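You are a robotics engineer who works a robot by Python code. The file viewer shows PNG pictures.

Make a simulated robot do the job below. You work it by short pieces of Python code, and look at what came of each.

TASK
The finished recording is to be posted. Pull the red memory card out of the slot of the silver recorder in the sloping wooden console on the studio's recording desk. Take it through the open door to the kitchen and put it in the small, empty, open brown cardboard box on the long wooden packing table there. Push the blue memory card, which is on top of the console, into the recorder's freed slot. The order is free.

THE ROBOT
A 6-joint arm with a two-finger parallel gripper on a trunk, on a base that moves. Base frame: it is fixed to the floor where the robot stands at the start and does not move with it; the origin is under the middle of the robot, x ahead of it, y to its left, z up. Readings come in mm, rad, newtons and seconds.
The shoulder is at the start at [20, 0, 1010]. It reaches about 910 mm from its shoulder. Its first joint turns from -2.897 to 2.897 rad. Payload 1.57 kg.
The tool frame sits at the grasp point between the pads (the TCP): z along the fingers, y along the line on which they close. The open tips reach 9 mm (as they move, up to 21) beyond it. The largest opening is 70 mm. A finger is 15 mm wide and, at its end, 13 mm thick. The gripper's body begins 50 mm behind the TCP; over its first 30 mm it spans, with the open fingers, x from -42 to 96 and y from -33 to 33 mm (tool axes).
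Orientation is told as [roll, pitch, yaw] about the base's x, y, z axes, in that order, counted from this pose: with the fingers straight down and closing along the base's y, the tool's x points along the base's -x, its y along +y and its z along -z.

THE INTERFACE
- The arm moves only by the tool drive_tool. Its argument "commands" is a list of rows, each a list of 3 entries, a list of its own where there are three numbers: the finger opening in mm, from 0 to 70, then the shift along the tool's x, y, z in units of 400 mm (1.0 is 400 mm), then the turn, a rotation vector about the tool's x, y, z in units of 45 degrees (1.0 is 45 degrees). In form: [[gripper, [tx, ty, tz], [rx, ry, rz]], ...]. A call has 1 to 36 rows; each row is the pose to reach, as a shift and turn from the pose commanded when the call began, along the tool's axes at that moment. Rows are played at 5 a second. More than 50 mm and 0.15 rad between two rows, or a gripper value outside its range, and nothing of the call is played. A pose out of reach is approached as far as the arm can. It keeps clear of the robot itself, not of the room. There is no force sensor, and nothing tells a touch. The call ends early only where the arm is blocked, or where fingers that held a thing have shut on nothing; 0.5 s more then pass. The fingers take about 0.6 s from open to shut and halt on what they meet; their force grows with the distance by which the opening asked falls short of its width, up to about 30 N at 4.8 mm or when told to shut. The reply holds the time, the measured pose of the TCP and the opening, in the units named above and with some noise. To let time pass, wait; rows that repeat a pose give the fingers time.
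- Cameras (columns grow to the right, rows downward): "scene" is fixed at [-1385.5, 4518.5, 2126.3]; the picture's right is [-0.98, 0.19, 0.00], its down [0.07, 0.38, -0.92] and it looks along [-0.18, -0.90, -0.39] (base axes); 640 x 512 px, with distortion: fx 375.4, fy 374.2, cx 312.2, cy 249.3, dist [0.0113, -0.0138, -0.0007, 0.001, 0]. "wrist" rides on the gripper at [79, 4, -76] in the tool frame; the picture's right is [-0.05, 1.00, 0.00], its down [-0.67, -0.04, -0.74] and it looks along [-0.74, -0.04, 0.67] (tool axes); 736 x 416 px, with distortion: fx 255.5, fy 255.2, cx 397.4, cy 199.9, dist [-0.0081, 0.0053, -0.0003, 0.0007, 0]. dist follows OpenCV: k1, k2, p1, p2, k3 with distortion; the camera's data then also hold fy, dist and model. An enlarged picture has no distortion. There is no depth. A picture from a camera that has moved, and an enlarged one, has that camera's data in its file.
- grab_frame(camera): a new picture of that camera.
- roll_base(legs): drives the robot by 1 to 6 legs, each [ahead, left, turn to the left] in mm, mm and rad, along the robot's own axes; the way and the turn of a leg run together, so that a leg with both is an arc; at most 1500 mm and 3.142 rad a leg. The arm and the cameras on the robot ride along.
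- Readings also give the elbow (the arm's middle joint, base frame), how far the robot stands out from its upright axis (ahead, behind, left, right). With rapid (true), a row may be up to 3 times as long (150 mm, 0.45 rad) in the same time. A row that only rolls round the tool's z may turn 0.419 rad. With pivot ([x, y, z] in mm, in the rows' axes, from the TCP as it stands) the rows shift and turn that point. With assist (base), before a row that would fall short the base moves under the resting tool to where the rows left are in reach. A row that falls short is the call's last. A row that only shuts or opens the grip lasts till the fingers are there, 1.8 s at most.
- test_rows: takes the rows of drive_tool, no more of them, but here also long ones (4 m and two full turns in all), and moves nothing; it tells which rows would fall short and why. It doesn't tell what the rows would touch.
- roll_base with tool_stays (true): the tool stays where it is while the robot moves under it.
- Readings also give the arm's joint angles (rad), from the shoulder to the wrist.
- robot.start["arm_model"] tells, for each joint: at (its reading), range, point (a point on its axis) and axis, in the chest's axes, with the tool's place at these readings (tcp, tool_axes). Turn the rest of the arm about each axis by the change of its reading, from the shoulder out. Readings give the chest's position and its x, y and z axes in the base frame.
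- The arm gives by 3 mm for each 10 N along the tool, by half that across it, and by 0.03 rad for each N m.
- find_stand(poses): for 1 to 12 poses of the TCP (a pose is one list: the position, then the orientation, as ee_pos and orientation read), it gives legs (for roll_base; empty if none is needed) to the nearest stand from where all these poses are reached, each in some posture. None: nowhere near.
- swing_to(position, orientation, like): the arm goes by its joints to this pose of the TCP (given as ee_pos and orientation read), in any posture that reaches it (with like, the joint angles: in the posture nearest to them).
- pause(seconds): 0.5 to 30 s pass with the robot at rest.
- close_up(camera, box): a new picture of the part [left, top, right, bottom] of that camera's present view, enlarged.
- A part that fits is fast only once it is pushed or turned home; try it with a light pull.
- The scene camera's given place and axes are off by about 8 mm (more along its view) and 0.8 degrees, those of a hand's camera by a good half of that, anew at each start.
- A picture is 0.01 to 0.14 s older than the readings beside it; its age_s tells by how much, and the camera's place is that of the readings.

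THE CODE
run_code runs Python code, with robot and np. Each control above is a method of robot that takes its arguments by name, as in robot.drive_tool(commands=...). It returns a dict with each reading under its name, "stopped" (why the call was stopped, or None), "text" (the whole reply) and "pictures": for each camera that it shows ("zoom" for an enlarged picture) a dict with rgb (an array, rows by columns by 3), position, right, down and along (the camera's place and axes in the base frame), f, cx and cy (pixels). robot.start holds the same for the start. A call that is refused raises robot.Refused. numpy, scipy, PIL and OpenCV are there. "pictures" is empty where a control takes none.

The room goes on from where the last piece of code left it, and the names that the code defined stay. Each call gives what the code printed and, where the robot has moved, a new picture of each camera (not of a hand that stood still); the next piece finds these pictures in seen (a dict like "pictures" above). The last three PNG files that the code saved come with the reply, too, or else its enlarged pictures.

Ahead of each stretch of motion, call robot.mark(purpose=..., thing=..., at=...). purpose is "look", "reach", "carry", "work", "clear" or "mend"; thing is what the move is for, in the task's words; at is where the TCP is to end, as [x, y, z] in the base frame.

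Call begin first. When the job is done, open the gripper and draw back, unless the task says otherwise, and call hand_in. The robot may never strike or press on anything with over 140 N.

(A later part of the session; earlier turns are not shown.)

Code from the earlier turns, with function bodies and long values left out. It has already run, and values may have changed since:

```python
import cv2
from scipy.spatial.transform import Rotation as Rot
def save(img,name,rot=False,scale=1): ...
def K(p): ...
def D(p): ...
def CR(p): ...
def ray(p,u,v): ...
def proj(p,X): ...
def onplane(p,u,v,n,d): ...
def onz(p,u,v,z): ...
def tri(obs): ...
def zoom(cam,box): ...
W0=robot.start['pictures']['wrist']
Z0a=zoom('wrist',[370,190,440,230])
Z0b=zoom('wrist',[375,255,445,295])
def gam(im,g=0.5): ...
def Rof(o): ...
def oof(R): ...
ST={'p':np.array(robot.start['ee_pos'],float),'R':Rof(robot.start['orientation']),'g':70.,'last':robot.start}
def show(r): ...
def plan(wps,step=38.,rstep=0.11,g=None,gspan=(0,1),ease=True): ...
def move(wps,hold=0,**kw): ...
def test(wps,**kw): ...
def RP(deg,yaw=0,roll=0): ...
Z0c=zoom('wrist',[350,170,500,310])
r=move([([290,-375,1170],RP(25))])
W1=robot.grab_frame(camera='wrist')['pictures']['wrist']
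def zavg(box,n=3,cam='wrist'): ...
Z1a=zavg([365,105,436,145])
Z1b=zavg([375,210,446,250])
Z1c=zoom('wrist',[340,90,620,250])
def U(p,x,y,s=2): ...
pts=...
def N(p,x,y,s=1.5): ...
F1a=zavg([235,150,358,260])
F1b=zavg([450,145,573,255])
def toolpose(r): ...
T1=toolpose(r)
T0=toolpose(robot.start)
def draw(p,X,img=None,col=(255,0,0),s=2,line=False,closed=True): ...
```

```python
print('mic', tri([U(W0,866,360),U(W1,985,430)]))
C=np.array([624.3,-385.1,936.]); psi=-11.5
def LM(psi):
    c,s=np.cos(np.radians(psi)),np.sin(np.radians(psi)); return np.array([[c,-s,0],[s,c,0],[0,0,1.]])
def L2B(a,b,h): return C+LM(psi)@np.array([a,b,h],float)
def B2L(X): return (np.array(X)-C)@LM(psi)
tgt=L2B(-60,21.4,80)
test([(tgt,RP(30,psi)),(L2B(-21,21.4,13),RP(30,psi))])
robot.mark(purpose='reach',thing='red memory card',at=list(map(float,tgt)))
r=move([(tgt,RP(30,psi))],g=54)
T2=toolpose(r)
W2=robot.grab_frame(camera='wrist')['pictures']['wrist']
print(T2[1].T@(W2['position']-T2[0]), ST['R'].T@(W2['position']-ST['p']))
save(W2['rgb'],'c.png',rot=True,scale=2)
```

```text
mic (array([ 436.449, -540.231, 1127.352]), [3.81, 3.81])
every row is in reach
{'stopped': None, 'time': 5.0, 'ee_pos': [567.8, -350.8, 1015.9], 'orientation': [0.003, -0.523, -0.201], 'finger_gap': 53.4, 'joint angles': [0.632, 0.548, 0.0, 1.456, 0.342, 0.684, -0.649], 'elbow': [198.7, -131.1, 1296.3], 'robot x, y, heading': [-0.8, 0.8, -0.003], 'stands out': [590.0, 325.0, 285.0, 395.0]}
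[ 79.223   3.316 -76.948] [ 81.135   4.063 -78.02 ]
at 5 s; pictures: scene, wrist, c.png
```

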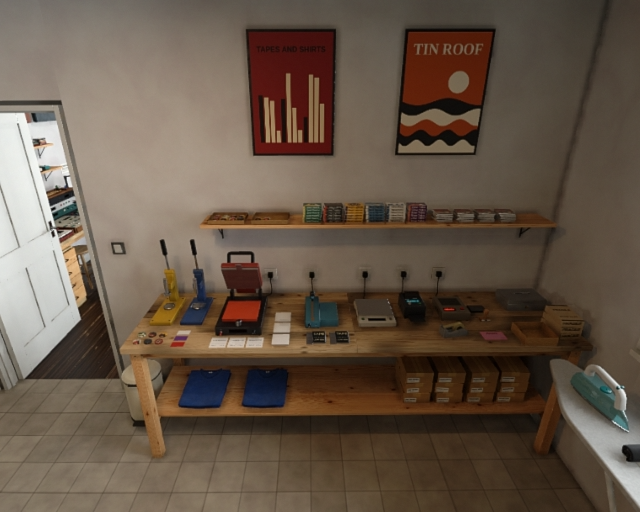

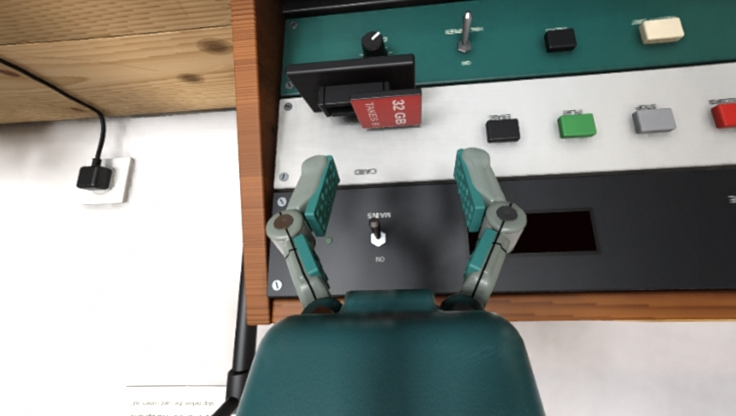

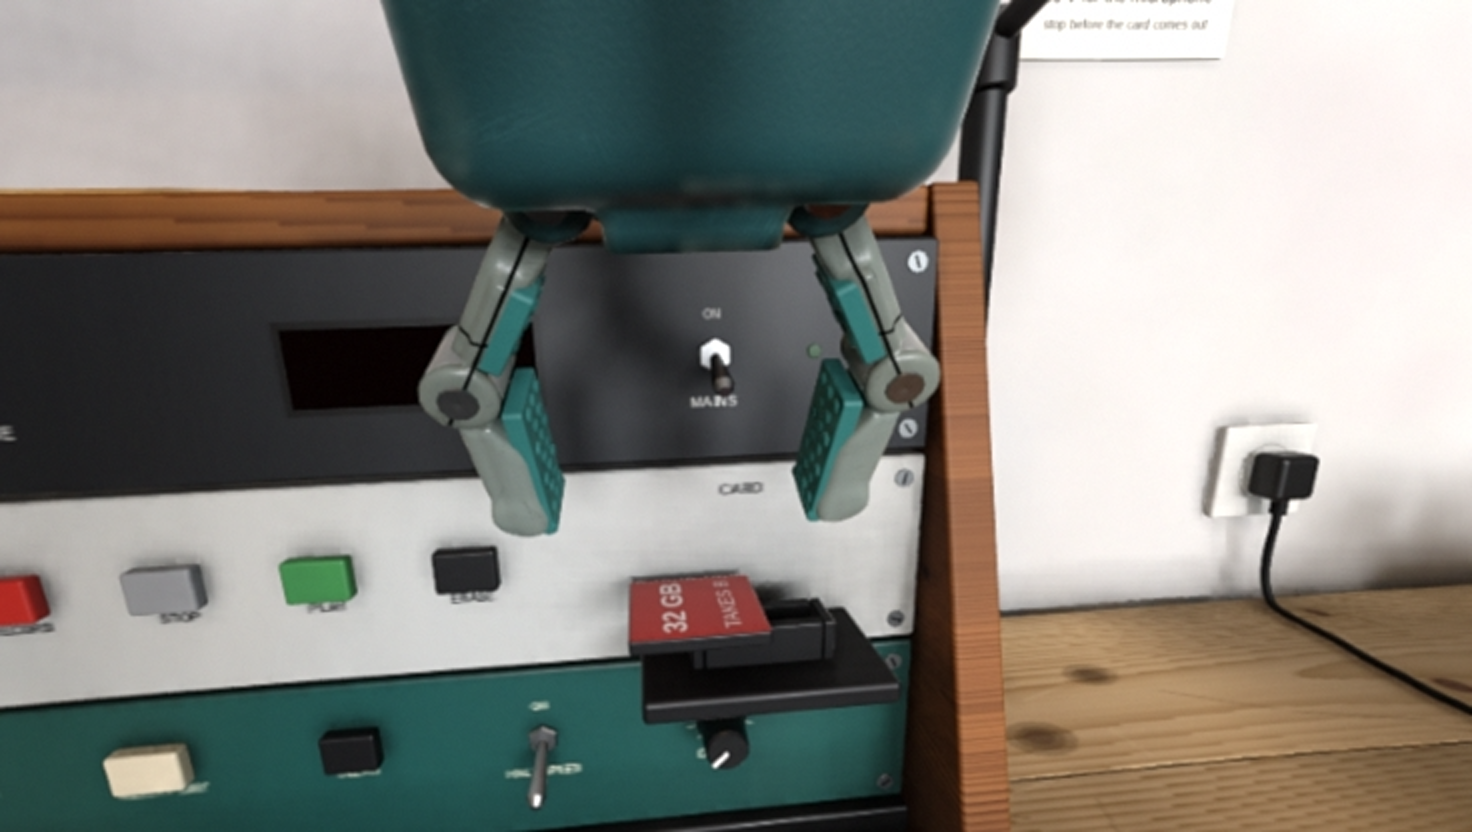

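```python
Z2a=zavg([278,45,437,135]); Z2b=zavg([265,150,530,300]); Z2c=zavg([430,0,700,152]); Z2d=zavg([275,5,434,95])
F2a=zavg([255,145,378,245]);F2b=zavg([430,140,553,240])
print(Z2a['position'],W2['position'])
save(gam(Z2a['rgb'],0.55),'a.png',rot=True,scale=2);save(gam(Z2b['rgb'],0.7),'b.png',rot=True,scale=2);save(gam(Z2c['rgb'],0.7),'c.png',rot=True,scale=2)
```

```text
[ 463.5 -326.4 1043. ] [ 463.5 -326.4 1043. ]
at 5 s; pictures: a.png, b.png, c.png
```

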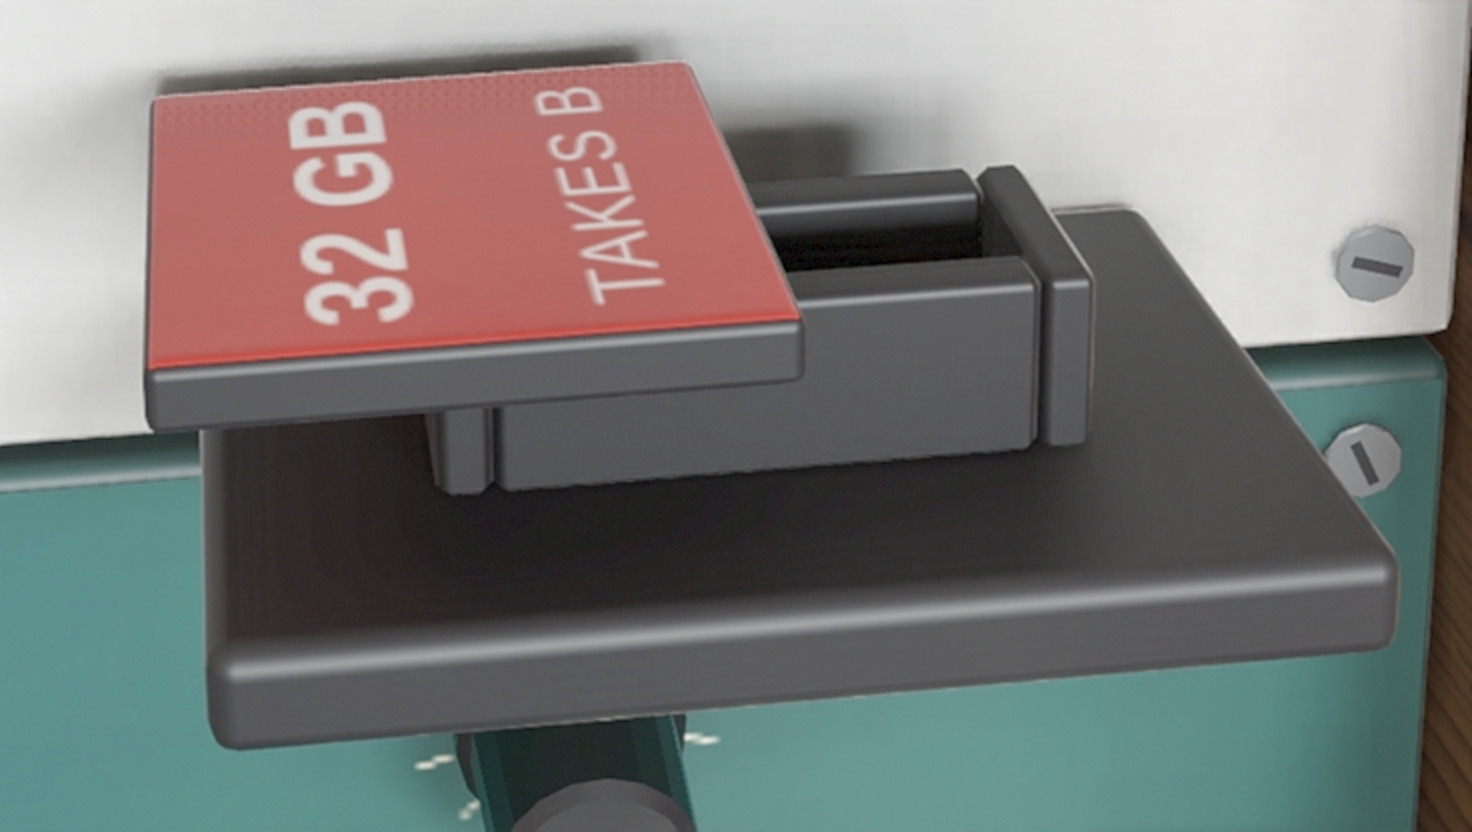

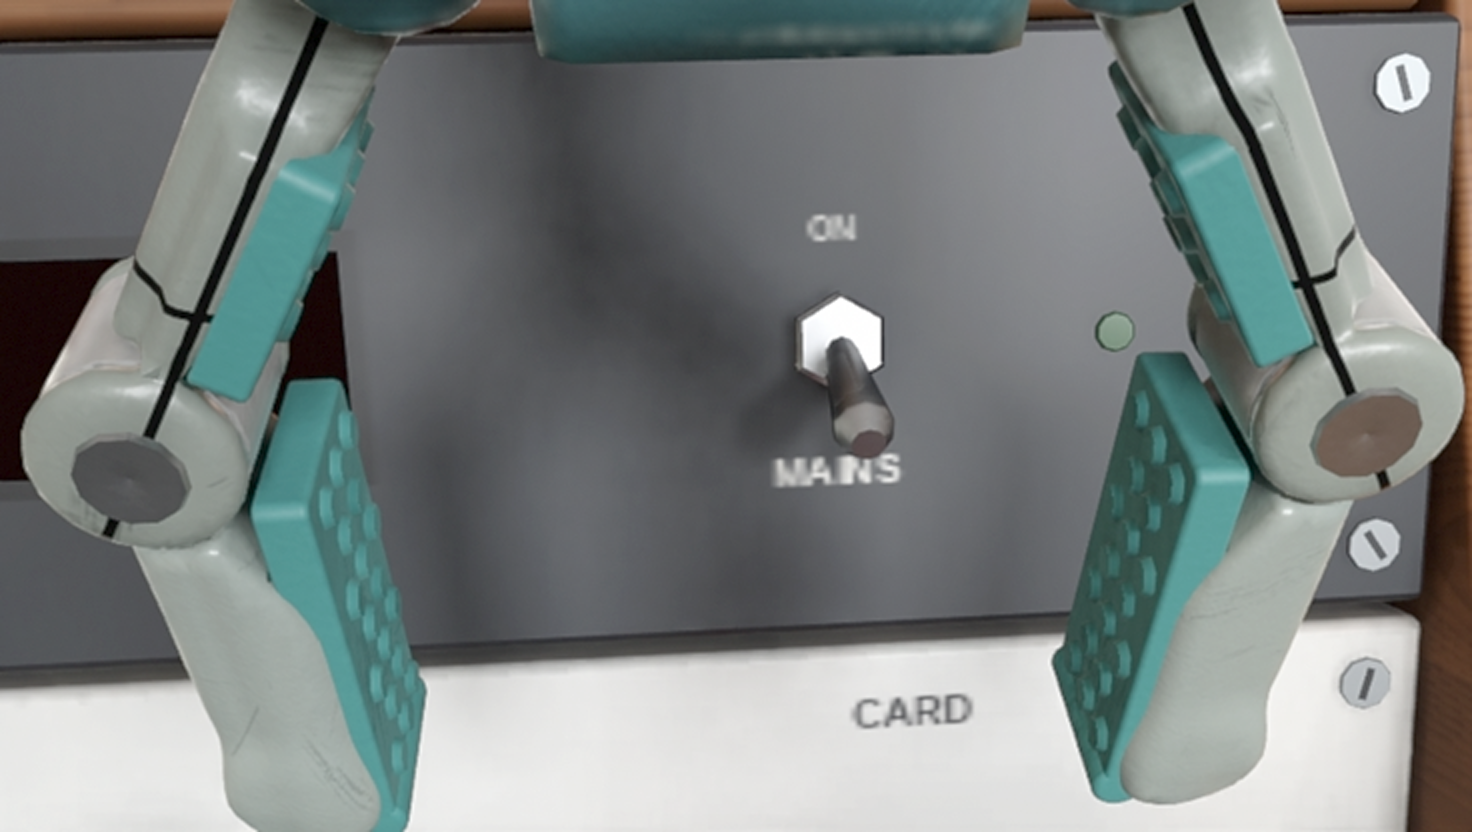

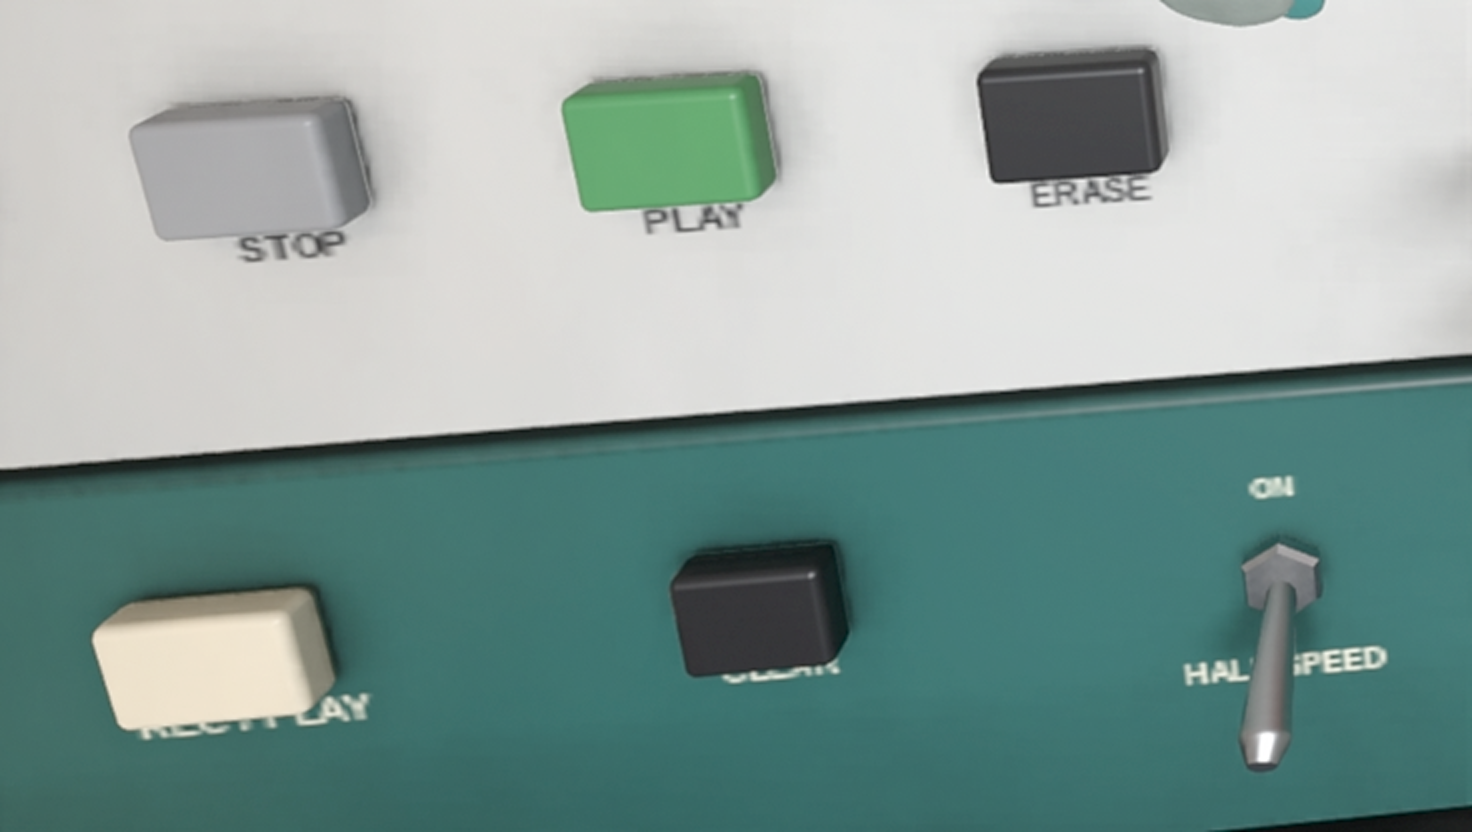

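```python
save(gam(Z0c['rgb'],0.7),'a.png',rot=True,scale=2);save(gam(Z1c['rgb'],0.7),'b.png',rot=True,scale=2)
```

```text
at 5 s; pictures: a.png, b.png
```

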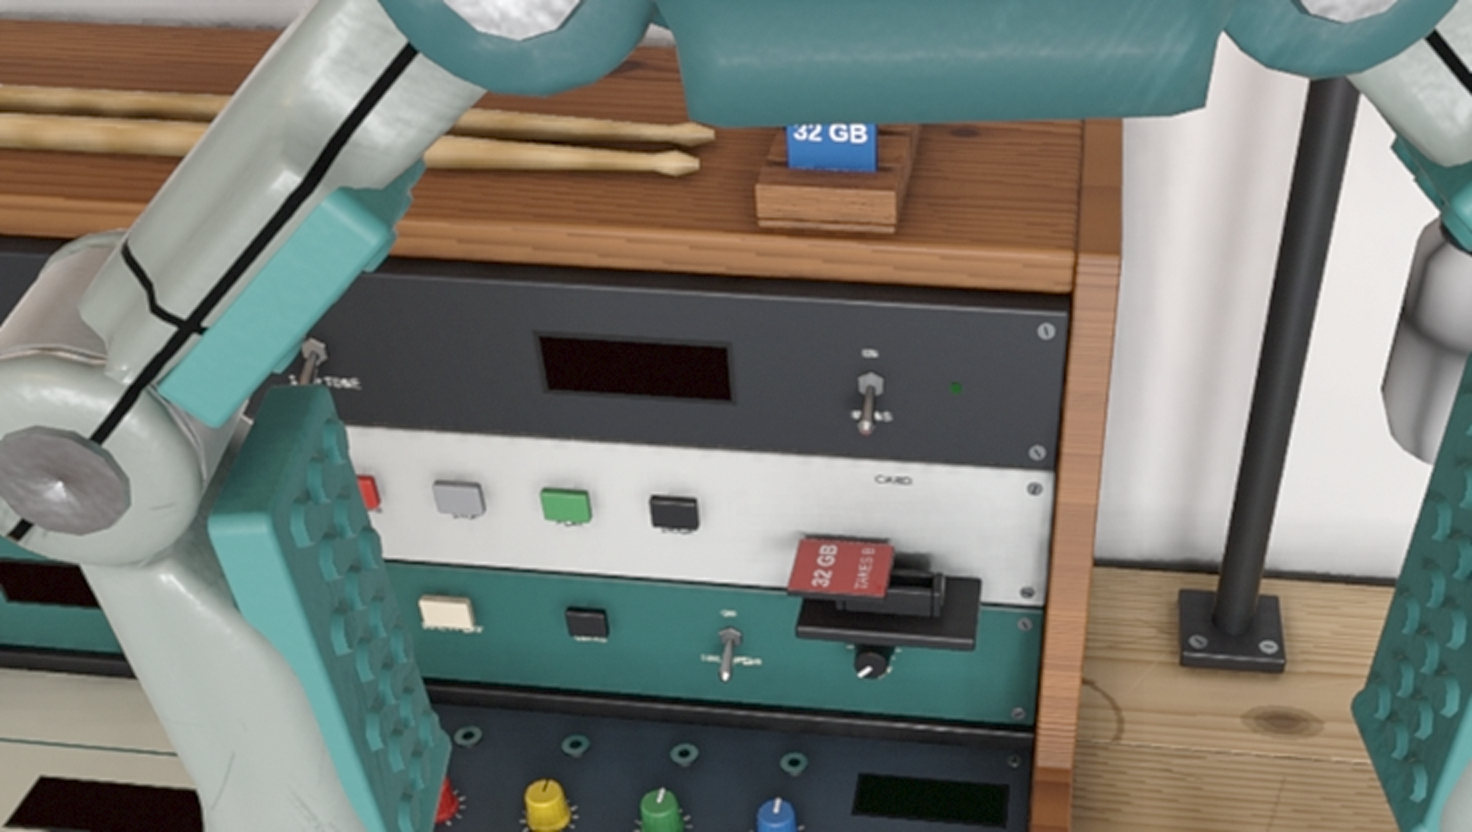

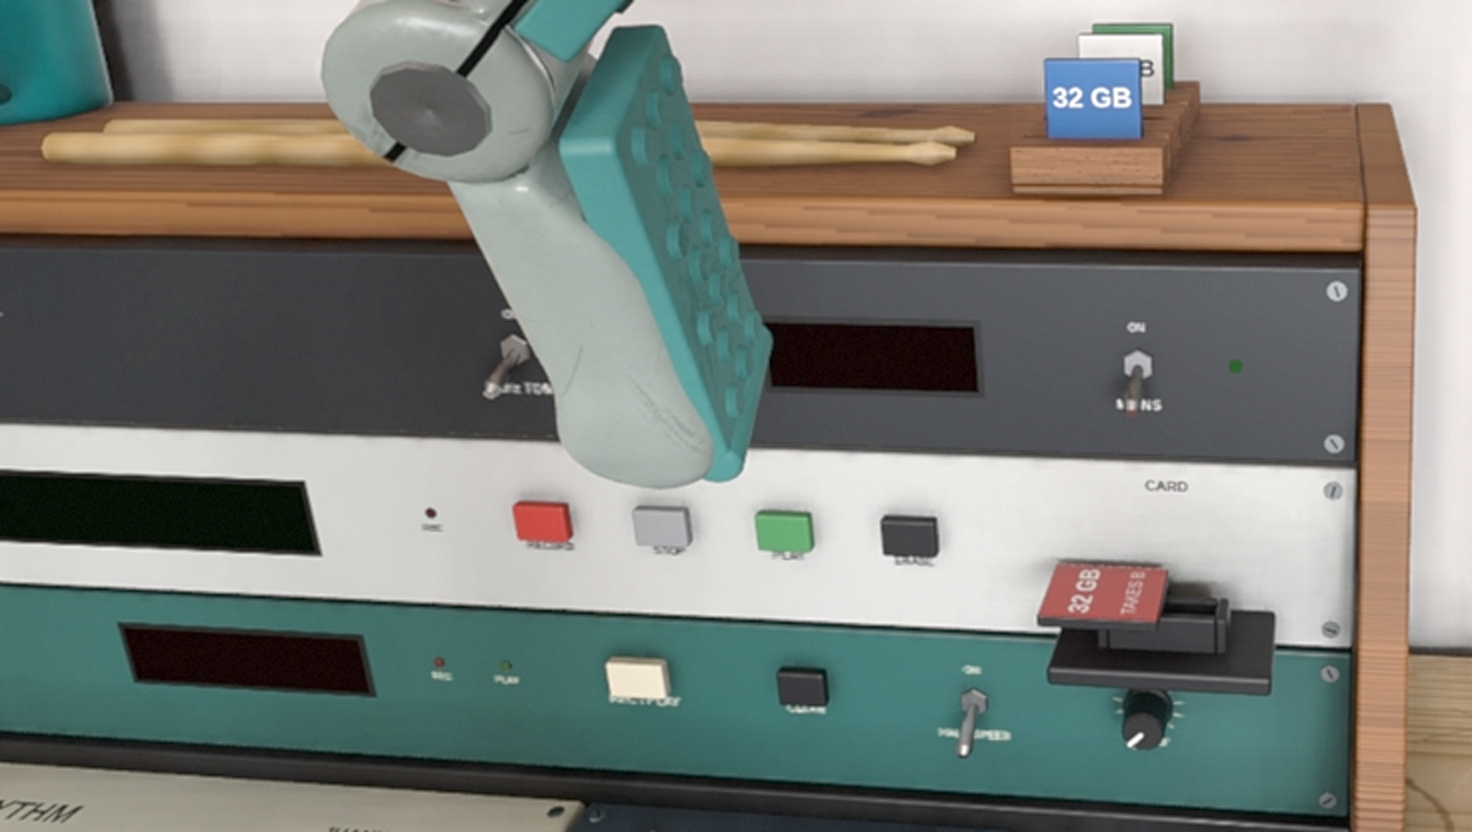

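```python
from scipy.optimize import least_squares
OBS={}
def add(name,view,o,sig=2.5): OBS.setdefault(name,[]).append((view,o,sig))
for k,(a,b) in pts.items(): add(k,0,U(Z0a,*a)); add(k,1,U(Z1a,*b))
for k,c in {'cardBL':(153,97),'cardBR':(689,61),'cardFL':(147,369),'cardFR':(801,319),'cardFRb':(802,379),'cardFLb':(148,432),'slotFR':(1091,280),'slotFRb':(1086,443),'slotBR':(1014,166),'slotFLb':(443,494),'plateFLb':(220,750),'plateFRb':(1392,645),'plateBR':(1137,209),'screw1':(1375,264),'screw2':(1363,460)}.items(): add(k,2,U(Z2a,*c),3)
for k,(a,b,c) in {'screwT':((1046,331),(1337,291),(1403,83)),'screwT2':((1037,452),(1334,443),(1374,545)),'screwS':((1035,488),(1333,491),(1365,682)),'led':((956,388),(1235,366),(1115,331)),'ON':((870,353),(1136,327),(832,228)),'CARD':((893,480),(1166,486),(912,711)),'mainsTip':((865,433),(1131,412),(869,441))}.items():
    add(k,0,U(Z0c,*a),1.5);add(k,1,U(Z1c,*b),1.5);add(k,2,U(Z2b,*c),2)
for k,(a,b,c) in {'stopBL':((436,512),(637,542),(160,239)),'playBL':((543,520),(758,548),(584,211)),'eraseBL':((652,527),(883,553),(993,183)),'recBL':((422,625),(609,695),(121,729)),'clearBL':((568,636),(780,703),(689,677)),'halfTip':((725,677),(963,753),(1263,760)),'ON2':((728,613),(971,670),(1272,488))}.items():
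    add(k,0,U(Z0c,*a),1.5);add(k,1,U(Z1c,*b),1.5);add(k,2,U(Z2c,*c),3)
for k,(a,b) in {'rackFLt':((733,372),(392,589)),'rackFRt':((367,357),(999,590)),'rackFLb':((727,267),(403,775)),'rackFRb':((369,249),(999,778)),'blue3':((632,510),(563,407)),'blueB':((443,498),(874,403))}.items():
    add(k,0,N(Z0b,*a),4);add(k,1,U(Z1b,*b),4)
VIEWS={0:W0,1:W1,2:W2}
Rtc=np.array([[-0.0508,-0.6667,-0.7436],[0.9987,-0.0339,-0.038],[0.0001,-0.7445,0.6676]]); u_,_,v_=np.linalg.svd(Rtc); Rtc=u_@v_
ttc=np.array([79,3.7,-76.3])
def nrm(o):
    p,u,v=o; return cv2.undistortPoints(np.array([[[u,v]]],float),K(p),D(p))[0,0]
FING=[('piv',69.6,U(F1a,1057,167),U(F1b,527,203)),('tipfar',69.6,U(F1a,549,520),U(F1b,1026,530)),('tipnear',69.6,U(F1a,619,695),U(F1b,984,715)),('bfar',69.6,U(F1a,702,68),U(F1b,866,77)),('bnear',69.6,U(F1a,806,228),U(F1b,797,250)),
('piv',53.4,U(Z2b,1369,438),U(Z2b,130,484)),('tipfar',53.4,U(Z2b,1054,663),U(Z2b,426,690)),('bfar',53.4,U(Z2b,1140,355),U(Z2b,338,381)),('bnear',53.4,U(Z2b,1203,470),U(Z2b,305,507))]
FN=['piv','tipfar','tipnear','bfar','bnear']; FP0=np.array([[10,14,-28],[-7,0,8],[7,0,8],[-7,1,-24],[7,1,-24.]]); FS=np.array([[5,5,5],[.5,.5,.7],[.5,.5,.7],[.7,1.5,5],[.7,1.5,5]])
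def orth(R): u,_,v=np.linalg.svd(R); return u@v
def BA(verbose=True,free={}):
    names=[k for k in OBS if len(OBS[k])>1]; vs=list(VIEWS); gaps=sorted({f[1] for f in FING if f[1]<69})
    X0=np.array([PT[k] if k in PT else tri([o for _,o,_ in OBS[k]])[0] for k in names])
    ob=[(i,vs.index(v),nrm(o),2*o[0]['f']/s) for i,k in enumerate(names) for v,o,s in OBS[k]]
    oi=np.array([o[0] for o in ob]);ov=np.array([o[1] for o in ob]);on=np.array([o[2] for o in ob]);ow=np.array([o[3] for o in ob])
    fo=[(FN.index(n),g,sg,nrm(o),2*o[0]['f']/(2 if n=='piv' else 5)) for n,g,a,b in FING for sg,o in((-1,a),(1,b))]
    def un(x):
        i=6;V=x[i:i+6*len(vs)].reshape(-1,6);i+=6*len(vs);Fp=x[i:i+15].reshape(5,3);i+=15;G=x[i:i+2*len(gaps)].reshape(-1,2);i+=2*len(gaps)
        return x[:3],x[3:6],V,Fp,G,x[i:].reshape(-1,3)
    def cams(dt,dr,V):
        dR=Rot.from_rotvec(dr).as_matrix();Ps=[];Rs=[]
        for j,v in enumerate(vs):
            R=Rot.from_rotvec(V[j,3:]).as_matrix()@orth(CR(VIEWS[v])); Ps.append(VIEWS[v]['position']+V[j,:3]+R@dt);Rs.append(R@dR)
        return np.array(Ps),np.array(Rs)
    VS=np.array([free.get(v,[.6,.6,.6,.002,.002,.002]) for v in vs])
    def res(x):
        dt,dr,V,Fp,G,X=un(x);Ps,Rs=cams(dt,dr,V)
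        Xc=np.einsum('nij,ni->nj',Rs[ov],X[oi]-Ps[ov]); out=[((Xc[:,:2]/Xc[:,2:]-on)*ow[:,None]).ravel()]
        Rc=Rtc@Rot.from_rotvec(dr).as_matrix();tc=ttc+Rtc@dt
        for i,g,sg,n,w in fo:
            dz,dg=G[gaps.index(g)] if g in gaps else (0,0)
            q=Rc.T@(np.array([Fp[i,0],sg*(g/2+dg+Fp[i,1]),Fp[i,2]+dz])-tc); out.append((q[:2]/q[2]-n)*w)
        out+=[dt/3,dr/.006,(V/VS).ravel(),((Fp-FP0)/FS).ravel(),G[:,1]/.2,[(Fp[3,2]-Fp[4,2])/.3,(Fp[1,2]-Fp[2,2])/.3,(Fp[3,1]-Fp[4,1])/.2,(Fp[1,1]-Fp[2,1])/.2]]
        return np.concatenate(out)
    x0=np.r_[np.zeros(6+6*len(vs)),FP0.ravel(),np.tile([6,0],len(gaps)),X0.ravel()]
    s=least_squares(res,x0,loss='soft_l1',x_scale='jac')
    dt,dr,V,Fp,G,X=un(s.x);Ps,Rs=cams(dt,dr,V)
    cov=np.linalg.inv(s.jac.T@s.jac);sd=np.sqrt(np.diag(cov))
    HE['dt']=dt;HE['dr']=dr;PT.update(dict(zip(names,X)));CAM.update({v:(Ps[j],Rs[j]) for j,v in enumerate(vs)})
    print('rms',np.sqrt(np.mean(s.fun**2)),'dt(tool)',Rtc@dt,'dr',dr,'sd',sd[:6]);print('views',V);print('fing',Fp,dict(zip(gaps,G)))
    if verbose:
        for k,x in zip(names,X): print(k,x,B2L(x))
HE={};PT={};CAM={}
BA()
```

```text
rms 0.35303719367360076 dt(tool) [-2.757  1.842  1.968] dr [ 0.    -0.006  0.006] sd [0.28  0.569 1.118 0.003 0.002 0.001]
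views [[ 0.131  0.069 -0.384 -0.001  0.    -0.001]
 [-0.279 -0.243  0.701  0.    -0.001  0.   ]
 [ 0.128  0.163 -0.136  0.     0.     0.001]]
fing [[  8.529  10.986 -27.682]
 [ -7.008   0.109   7.925]
 [  7.059   0.102   7.945]
 [ -6.991   1.6   -23.791]
 [  6.885   1.596 -23.787]] {53.4: array([6.534, 0.192])}
cardBL [ 633.087 -347.523  952.9  ] [ 1.119 38.574 16.9  ]
cardBR [ 625.833 -388.782  952.884] [ 2.236 -3.303 16.884]
cardFL [ 598.628 -341.486  953.181] [-33.852  37.621  17.181]
cardFR [ 592.485 -383.021  952.373] [-31.59   -4.306  16.373]
cardFRb [ 592.06  -382.859  948.49 ] [-32.039  -4.232  12.49 ]
cardFLb [ 599.406 -341.361  948.344] [-33.114  37.898  12.344]
slotFR [ 598.227 -407.472  947.169] [-21.09  -27.121  11.169]
slotFRb [ 597.713 -407.215  934.702] [-21.645 -26.972  -1.298]
slotBR [ 613.101 -410.011  947.076] [ -6.007 -26.644  11.076]
slotFLb [ 605.669 -362.316  934.539] [-22.799  18.612  -1.461]
plateFLb [ 595.698 -344.275  927.21 ] [-36.167  34.303  -8.79 ]
plateFRb [ 582.907 -421.347  926.783] [-33.335 -43.771  -9.217]
plateBR [ 624.988 -428.525  933.194] [  9.332 -42.416  -2.806]
screw1 [ 621.465 -449.248  926.522] [ 10.011 -63.426  -9.478]
screw2 [ 621.447 -449.255  907.559] [  9.995 -63.436 -28.441]
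knob [ 616.274 -377.288  888.324] [ -9.422   6.055 -47.676]
screwT [ 621.881 -449.796 1060.252] [ 10.528 -63.879 124.252]
screwT2 [ 621.958 -449.757 1002.555] [ 10.595 -63.826  66.555]
screwS [ 622.149 -449.845  983.738] [ 10.8   -63.874  47.738]
led [ 627.919 -414.94  1031.574] [  9.495 -28.52   95.574]
ON [ 634.498 -380.272 1045.284] [  9.031   6.764 109.284]
CARD [ 632.528 -389.377  983.398] [ 8.915 -2.551 47.398]
mainsTip [ 612.305 -376.798 1022.099] [-13.41    5.744  86.099]
stopBL [ 664.445 -182.576  952.525] [ -1.038 206.461  16.525]
playBL [ 655.897 -231.72   952.253] [  0.384 156.601  16.253]
eraseBL [ 646.378 -281.358  952.739] [  0.952 106.061  16.739]
recBL [ 669.497 -160.121  880.888] [ -0.564 229.473 -55.112]
clearBL [ 654.488 -233.126  883.045] [ -0.717 154.942 -52.955]
halfTip [ 625.385 -308.578  877.299] [-14.193  75.202 -58.701]
ON2 [ 648.344 -311.282  898.48 ] [  8.844  77.13  -37.52 ]
rackFLt [ 662.203 -337.081 1106.135] [ 27.569  54.611 170.135]
rackFRt [ 653.872 -391.573 1106.038] [ 30.269  -0.447 170.038]
rackFLb [ 664.232 -336.931 1088.29 ] [ 29.527  55.163 152.29 ]
rackFRb [ 653.907 -391.21  1088.725] [ 30.231  -0.085 152.725]
blue3 [ 681.517 -352.751 1118.778] [ 49.619  43.106 182.778]
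blueB [ 673.076 -381.359 1119.762] [ 47.051  13.39  183.762]
at 5 s; pictures: none, as the robot has not moved
```

```python
def fix(p,view=None):
    q=dict(p)
    if view is not None: P,R=CAM[view]
    else:
        R=orth(CR(p)); P=p['position']+R@HE['dt']; R=R@Rot.from_rotvec(HE['dr']).as_matrix()
    q['position']=P;q['right'],q['down'],q['along']=R.T; return q
Q=fix(Z2a,2)
cc=np.array([onz(*U(Q,*c),952.6) for c in [(153,97),(689,61),(801,319),(147,369)]]);print(cc)
for i in range(4):
    d=cc[(i+1)%4]-cc[i];print(np.linalg.norm(d),np.degrees(np.arctan2(d[1],d[0])))
for n,c,z in [('FR',(1093,281),947.6),('BR',(1014,165),947.6),('inBR',(980,198),947.6),('inFR',(1022,255),947.6),('inB',(765,213),947.6),('inF',(787,271),947.6),('FLb',(440,495),934.6),('FRb',(1088,443),934.6),('seamL',(496,490),934.6),('seamR',(1038,447),934.6),('pl',(240,750),926.9),('pr',(1378,648),926.9)]:
    x=onz(*U(Q,*c),z);print(n,x,B2L(x))
Q1=fix(Z1c,1)
a=onz(*U(Q1,0,191),1088);b=onz(*U(Q1,1360,205),1088);print(a,b,np.degrees(np.arctan2((a-b)[0],(a-b)[1])))
Q2=fix(W2,2)
a=onz(*U(Q2,0,708),918);b=onz(*U(Q2,908,634),918);print(a,b,np.degrees(np.arctan2((a-b)[0],(a-b)[1])))
Q0=fix(W0,0)
a=onz(*U(Q0,147,267),1088);b=onz(*U(Q0,735,297),1088);print(a,b,np.degrees(np.arctan2((a-b)[0],(a-b)[1])))
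```

```text
[[ 633.794 -347.597  952.6  ]
 [ 626.344 -388.998  952.6  ]
 [ 592.251 -382.885  952.6  ]
 [ 599.547 -341.6    952.6  ]]
42.065281983210106 -100.20052689701863
34.6370115348569 169.83516513614921
41.924816895529055 79.97747150363074
34.767629240329896 -9.933153259327007
FR [ 597.306 -407.091  947.6  ] [-22.068 -26.932  11.6  ]
BR [ 612.499 -409.624  947.6  ] [ -6.674 -26.384  11.6  ]
inBR [ 609.143 -404.948  947.6  ] [-10.896 -22.472  11.6  ]
inFR [ 601.597 -404.088  947.6  ] [-18.461 -23.133  11.6  ]
inB [ 612.039 -389.134  947.6  ] [-11.211  -6.397  11.6  ]
inF [ 604.717 -387.567  947.6  ] [-18.698  -6.322  11.6  ]
FLb [ 605.738 -362.12   934.6  ] [-22.771  18.818  -1.4  ]
FRb [ 597.706 -407.38   934.6  ] [-21.618 -27.135  -1.4  ]
seamL [ 605.106 -365.981  934.6  ] [-22.62   14.908  -1.4  ]
seamR [ 598.338 -403.828  934.6  ] [-21.707 -23.528  -1.4  ]
pl [ 595.675 -345.62   926.9  ] [-35.921  32.98   -9.1  ]
pr [ 582.716 -420.113  926.9  ] [-33.769 -42.601  -9.1  ]
[ 725.133   66.255 1088.   ] [ 631.912 -459.183 1088.   ] 10.060448048799607
[ 678.654 -130.38   918.   ] [ 621.353 -455.85   918.   ] 9.98496488091037
[ 757.879  274.903 1088.   ] [ 630.118 -460.192 1088.   ] 9.859629105510098
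at 5 s; pictures: none, as the robot has not moved
```

```python
C=np.array([609.3,-386.0,947.8]); psi=-10.0
tgt=L2B(-20.6,20.5,14.6)
robot.mark(purpose='reach',thing='red memory card',at=list(map(float,tgt)))
r=move([(tgt,RP(30,psi))],step=16)
W3=robot.grab_frame(camera='wrist')['pictures']['wrist']
def tcp_from(p):
    R=orth(CR(p))@Rtc.T; return p['position']-R@ttc,R
print(B2L(r['ee_pos']),B2L(tcp_from(W3)[0]),np.degrees(oof(tcp_from(W3)[1])))
Z3a=zavg([290,100,502,220])
def box3(a0,a1,b0,b1,h): return np.array([L2B(a0,b0,h),L2B(a1,b0,h),L2B(a1,b1,h),L2B(a0,b1,h)])
Q=fix(Z3a);Q['rgb']=gam(Q['rgb'],.6)
im=draw(Q,box3(-17.4,17.4,0,42,4.8),line=True,col=(0,255,0));im=draw(Q,box3(-7.7,7.7,-23,23,0),im,line=True,col=(255,255,0))
save(im,'a.png',rot=True);save(W3['rgb'],'c.png',rot=True,scale=2)
```

```text
{'stopped': None, 'time': 6.2, 'ee_pos': [592.2, -362.0, 963.7], 'orientation': [0.0, -0.525, -0.176], 'finger_gap': 53.4, 'joint angles': [0.625, 0.674, 0.0, 1.401, 0.386, 0.62, -0.716], 'elbow': [225.6, -149.2, 1270.7], 'robot x, y, heading': [-0.8, 0.8, -0.003], 'stands out': [613.0, 325.0, 285.0, 406.0]}
[-21.008  20.666  15.9  ] [-21.648  21.419  16.059] [  0.027 -30.128 -10.178]
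at 6 s; pictures: scene, wrist, a.png, c.png
```

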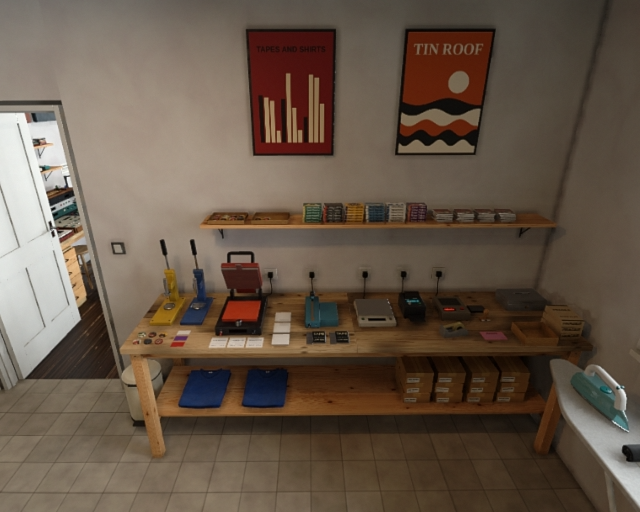

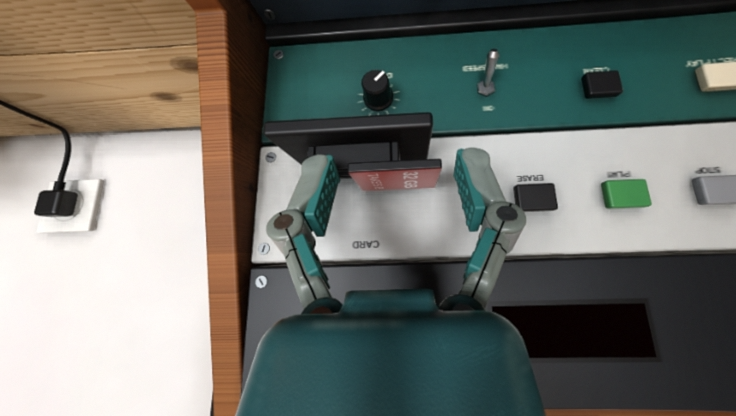

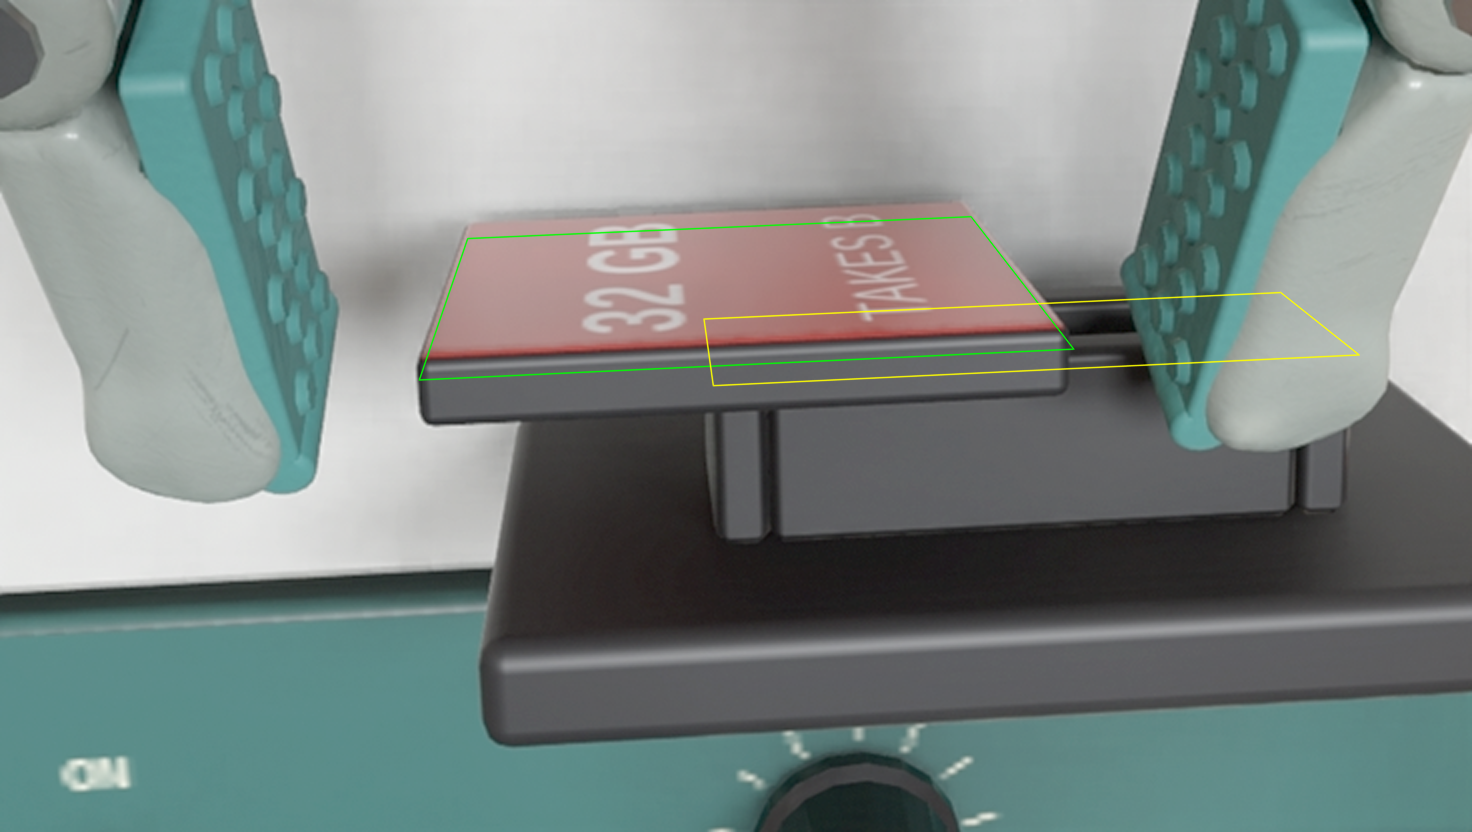

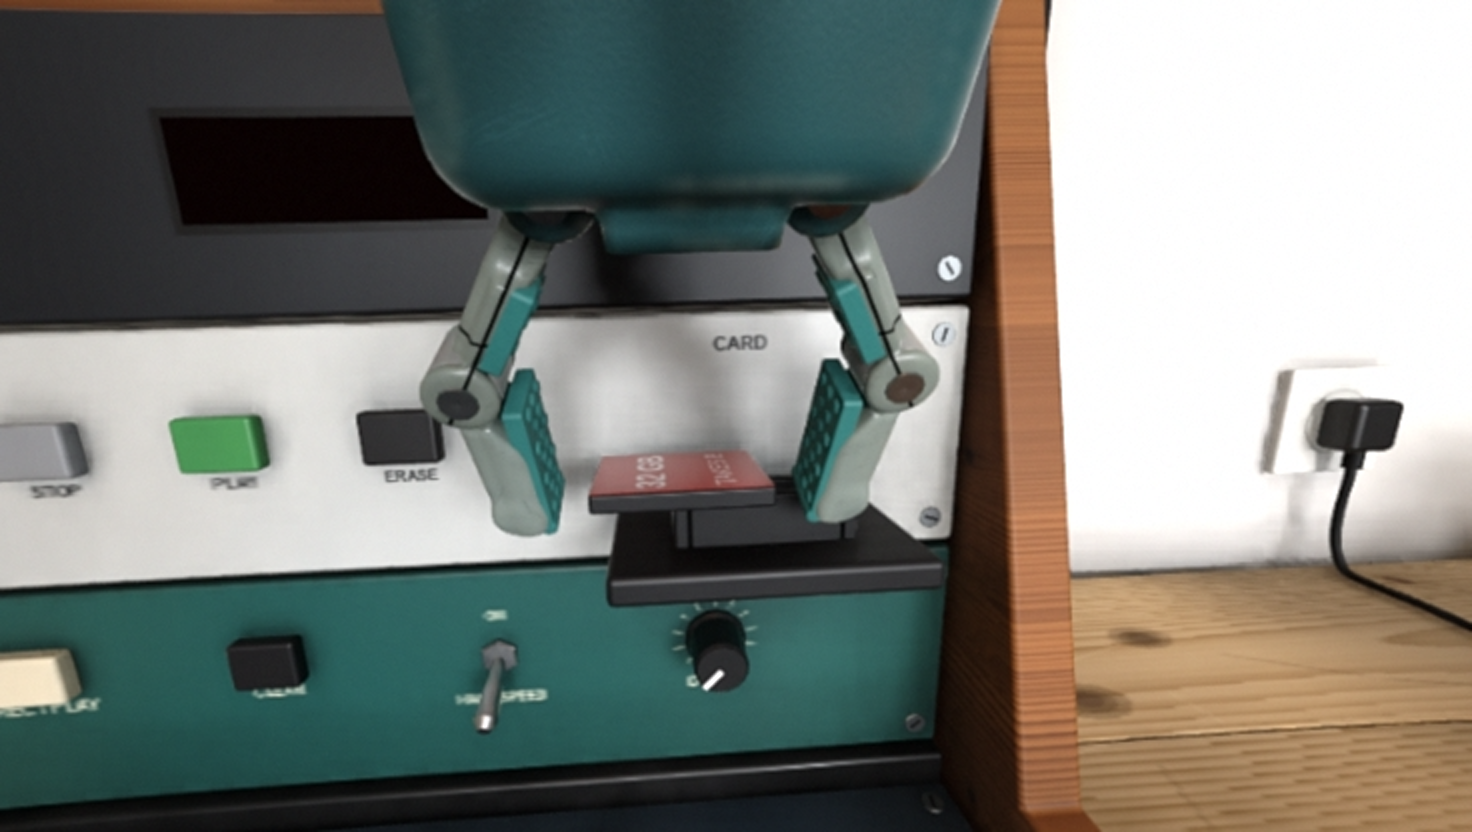

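```python
VIEWS[3]=W3
for k,c in {'cardBL':(468,225),'cardBR':(964,202),'cardFL':(420,360),'cardFR':(1066,329),'cardFRb':(1066,393),'cardFLb':(424,424),'slotFRb':(1342,508),'slotFLb':(720,542),'plateFLb':(492,745)}.items(): add(k,3,U(Z3a,*c),4)
for k,c in {'screw1':(930,517),'screwS':(943,334),'screwT2':(949,268),'CARD':(740,342),'eraseBL':(362,465),'playBL':(179,473),'clearBL':(235,692),'halfTip':(485,726),'ON2':(495,616),'knob':(724,673)}.items(): add(k,3,U(W3,*c),1.5)
BA(False)
def tool_of(view):
    P,R=CAM[view]; Rn=R@Rot.from_rotvec(-HE['dr']).as_matrix(); Pn=P-Rn@HE['dt']; Rt=Rn@Rtc.T; return Pn-Rt@ttc,Rt
p,R=tool_of(3);print(B2L(p))
for k in ['cardBL','cardBR','cardFL','cardFR','cardFRb','slotFR','slotBR','mainsTip']: print(k,B2L(PT[k]),R.T@(PT[k]-p))
```

```text
rms 0.3711601867370857 dt(tool) [-2.618  1.891  2.139] dr [-0.002 -0.006  0.006] sd [0.257 0.559 1.116 0.003 0.002 0.001]
views [[ 0.105  0.088 -0.355 -0.001  0.001 -0.001]
 [-0.21  -0.253  0.628 -0.    -0.001  0.   ]
 [ 0.767  0.058  0.132  0.    -0.001  0.001]
 [-0.485  0.09  -0.284  0.001  0.001 -0.   ]]
fing [[  8.557  11.001 -27.63 ]
 [ -7.017   0.105   7.921]
 [  7.063   0.094   7.947]
 [ -6.998   1.62  -23.752]
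 [  6.901   1.613 -23.737]] {53.4: array([6.526, 0.185])}
[-22.16   21.424  15.697]
cardBL [18.101 42.03   5.344] [-29.582  20.716  29.129]
cardBR [18.036  0.1    5.393] [-29.681 -21.213  29.08 ]
cardFL [-16.758  42.034   5.402] [ 0.551 20.615 11.603]
cardFR [-16.156  -0.019   5.026] [  0.087 -21.436  12.256]
cardFRb [-16.304   0.043   0.882] [  2.293 -21.379  15.768]
slotFR [ -6.095 -23.158  -0.292] [ -6.023 -44.55   21.916]
slotBR [  9.009 -23.08   -0.345] [-19.066 -44.427  29.533]
mainsTip [ 2.292  9.54  74.757] [-50.802 -11.75  -38.836]
at 6 s; pictures: none, as the robot has not moved
```

```python
tgt=ST['p']+ST['R']@np.array([-1.2,-0.6,2.2])
robot.mark(purpose='reach',thing='red memory card',at=list(map(float,tgt)))
rows,p,R,g=plan([(tgt,ST['R'])],g=49)
rows.append([37.,rows[-1][1],rows[-1][2]])
def play(rows,p,R,g,**kw):
    r=robot.drive_tool(commands=rows,**kw); ST['last']=r
    if r['stopped']:
        ST['p']=np.array(r['ee_pos'],float);ST['R']=Rof(r['orientation']); print(r['text'])
    else: ST['p']=p;ST['R']=R
    ST['g']=g; show(r); return r
r=play(rows,p,R,37.)
Z4a=zavg([290,100,502,220]);save(gam(Z4a['rgb'],.6),'a.png',rot=True,scale=2)
```

```text
{'stopped': None, 'time': 6.9, 'ee_pos': [594.4, -362.4, 961.7], 'orientation': [0.0, -0.525, -0.176], 'finger_gap': 43.3, 'joint angles': [0.625, 0.681, 0.0, 1.391, 0.382, 0.623, -0.71], 'elbow': [229.4, -150.9, 1269.2], 'robot x, y, heading': [-0.8, 0.8, -0.003], 'stands out': [615.0, 325.0, 285.0, 407.0]}
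at 7 s; pictures: scene, wrist, a.png
```

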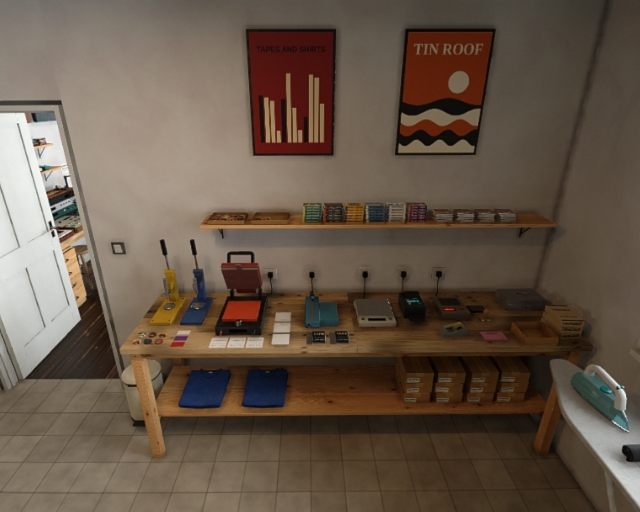

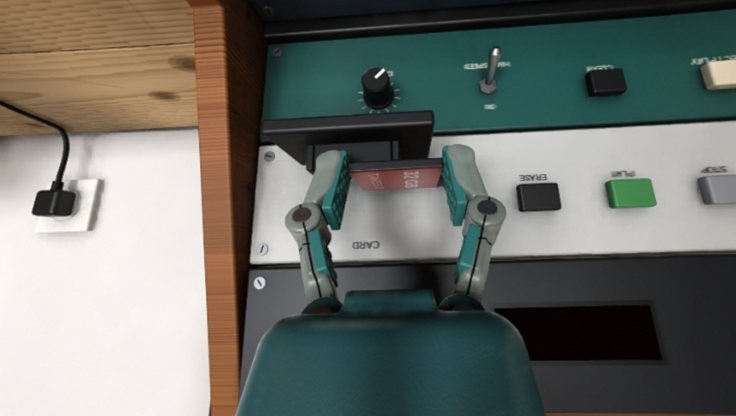

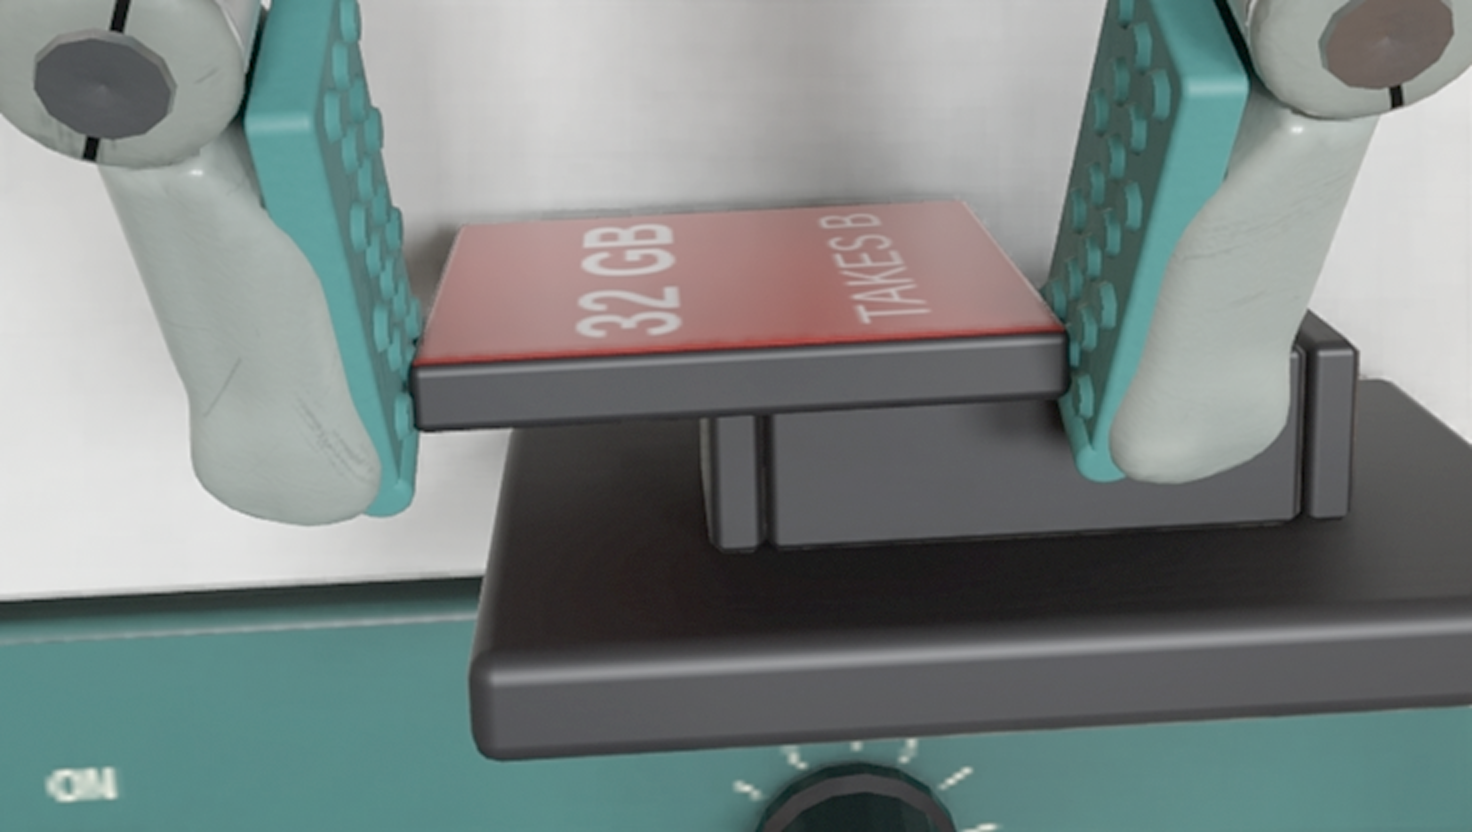

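```python
tgt=ST['p']+LM(psi)@np.array([-14,0,27.])
robot.mark(purpose='work',thing='red memory card',at=list(map(float,tgt)))
r=move([(tgt,ST['R'])],step=8)
W5=robot.grab_frame(camera='wrist')['pictures']['wrist']
Z5a=zavg([260,50,525,200]);save(gam(Z5a['rgb'],.6),'a.png',rot=True,scale=2)
Z5b=zavg([295,75,418,145]);save(gam(Z5b['rgb'],.45),'b.png',rot=True,scale=2)
```

```text
{'stopped': None, 'time': 8.2, 'ee_pos': [580.8, -361.0, 988.7], 'orientation': [0.003, -0.525, -0.178], 'finger_gap': 43.3, 'joint angles': [0.637, 0.62, 0.0, 1.415, 0.372, 0.661, -0.705], 'elbow': [213.3, -142.0, 1283.1], 'robot x, y, heading': [-0.8, 0.8, -0.003], 'stands out': [602.0, 325.0, 285.0, 406.0]}
at 8 s; pictures: scene, wrist, a.png, b.png
```

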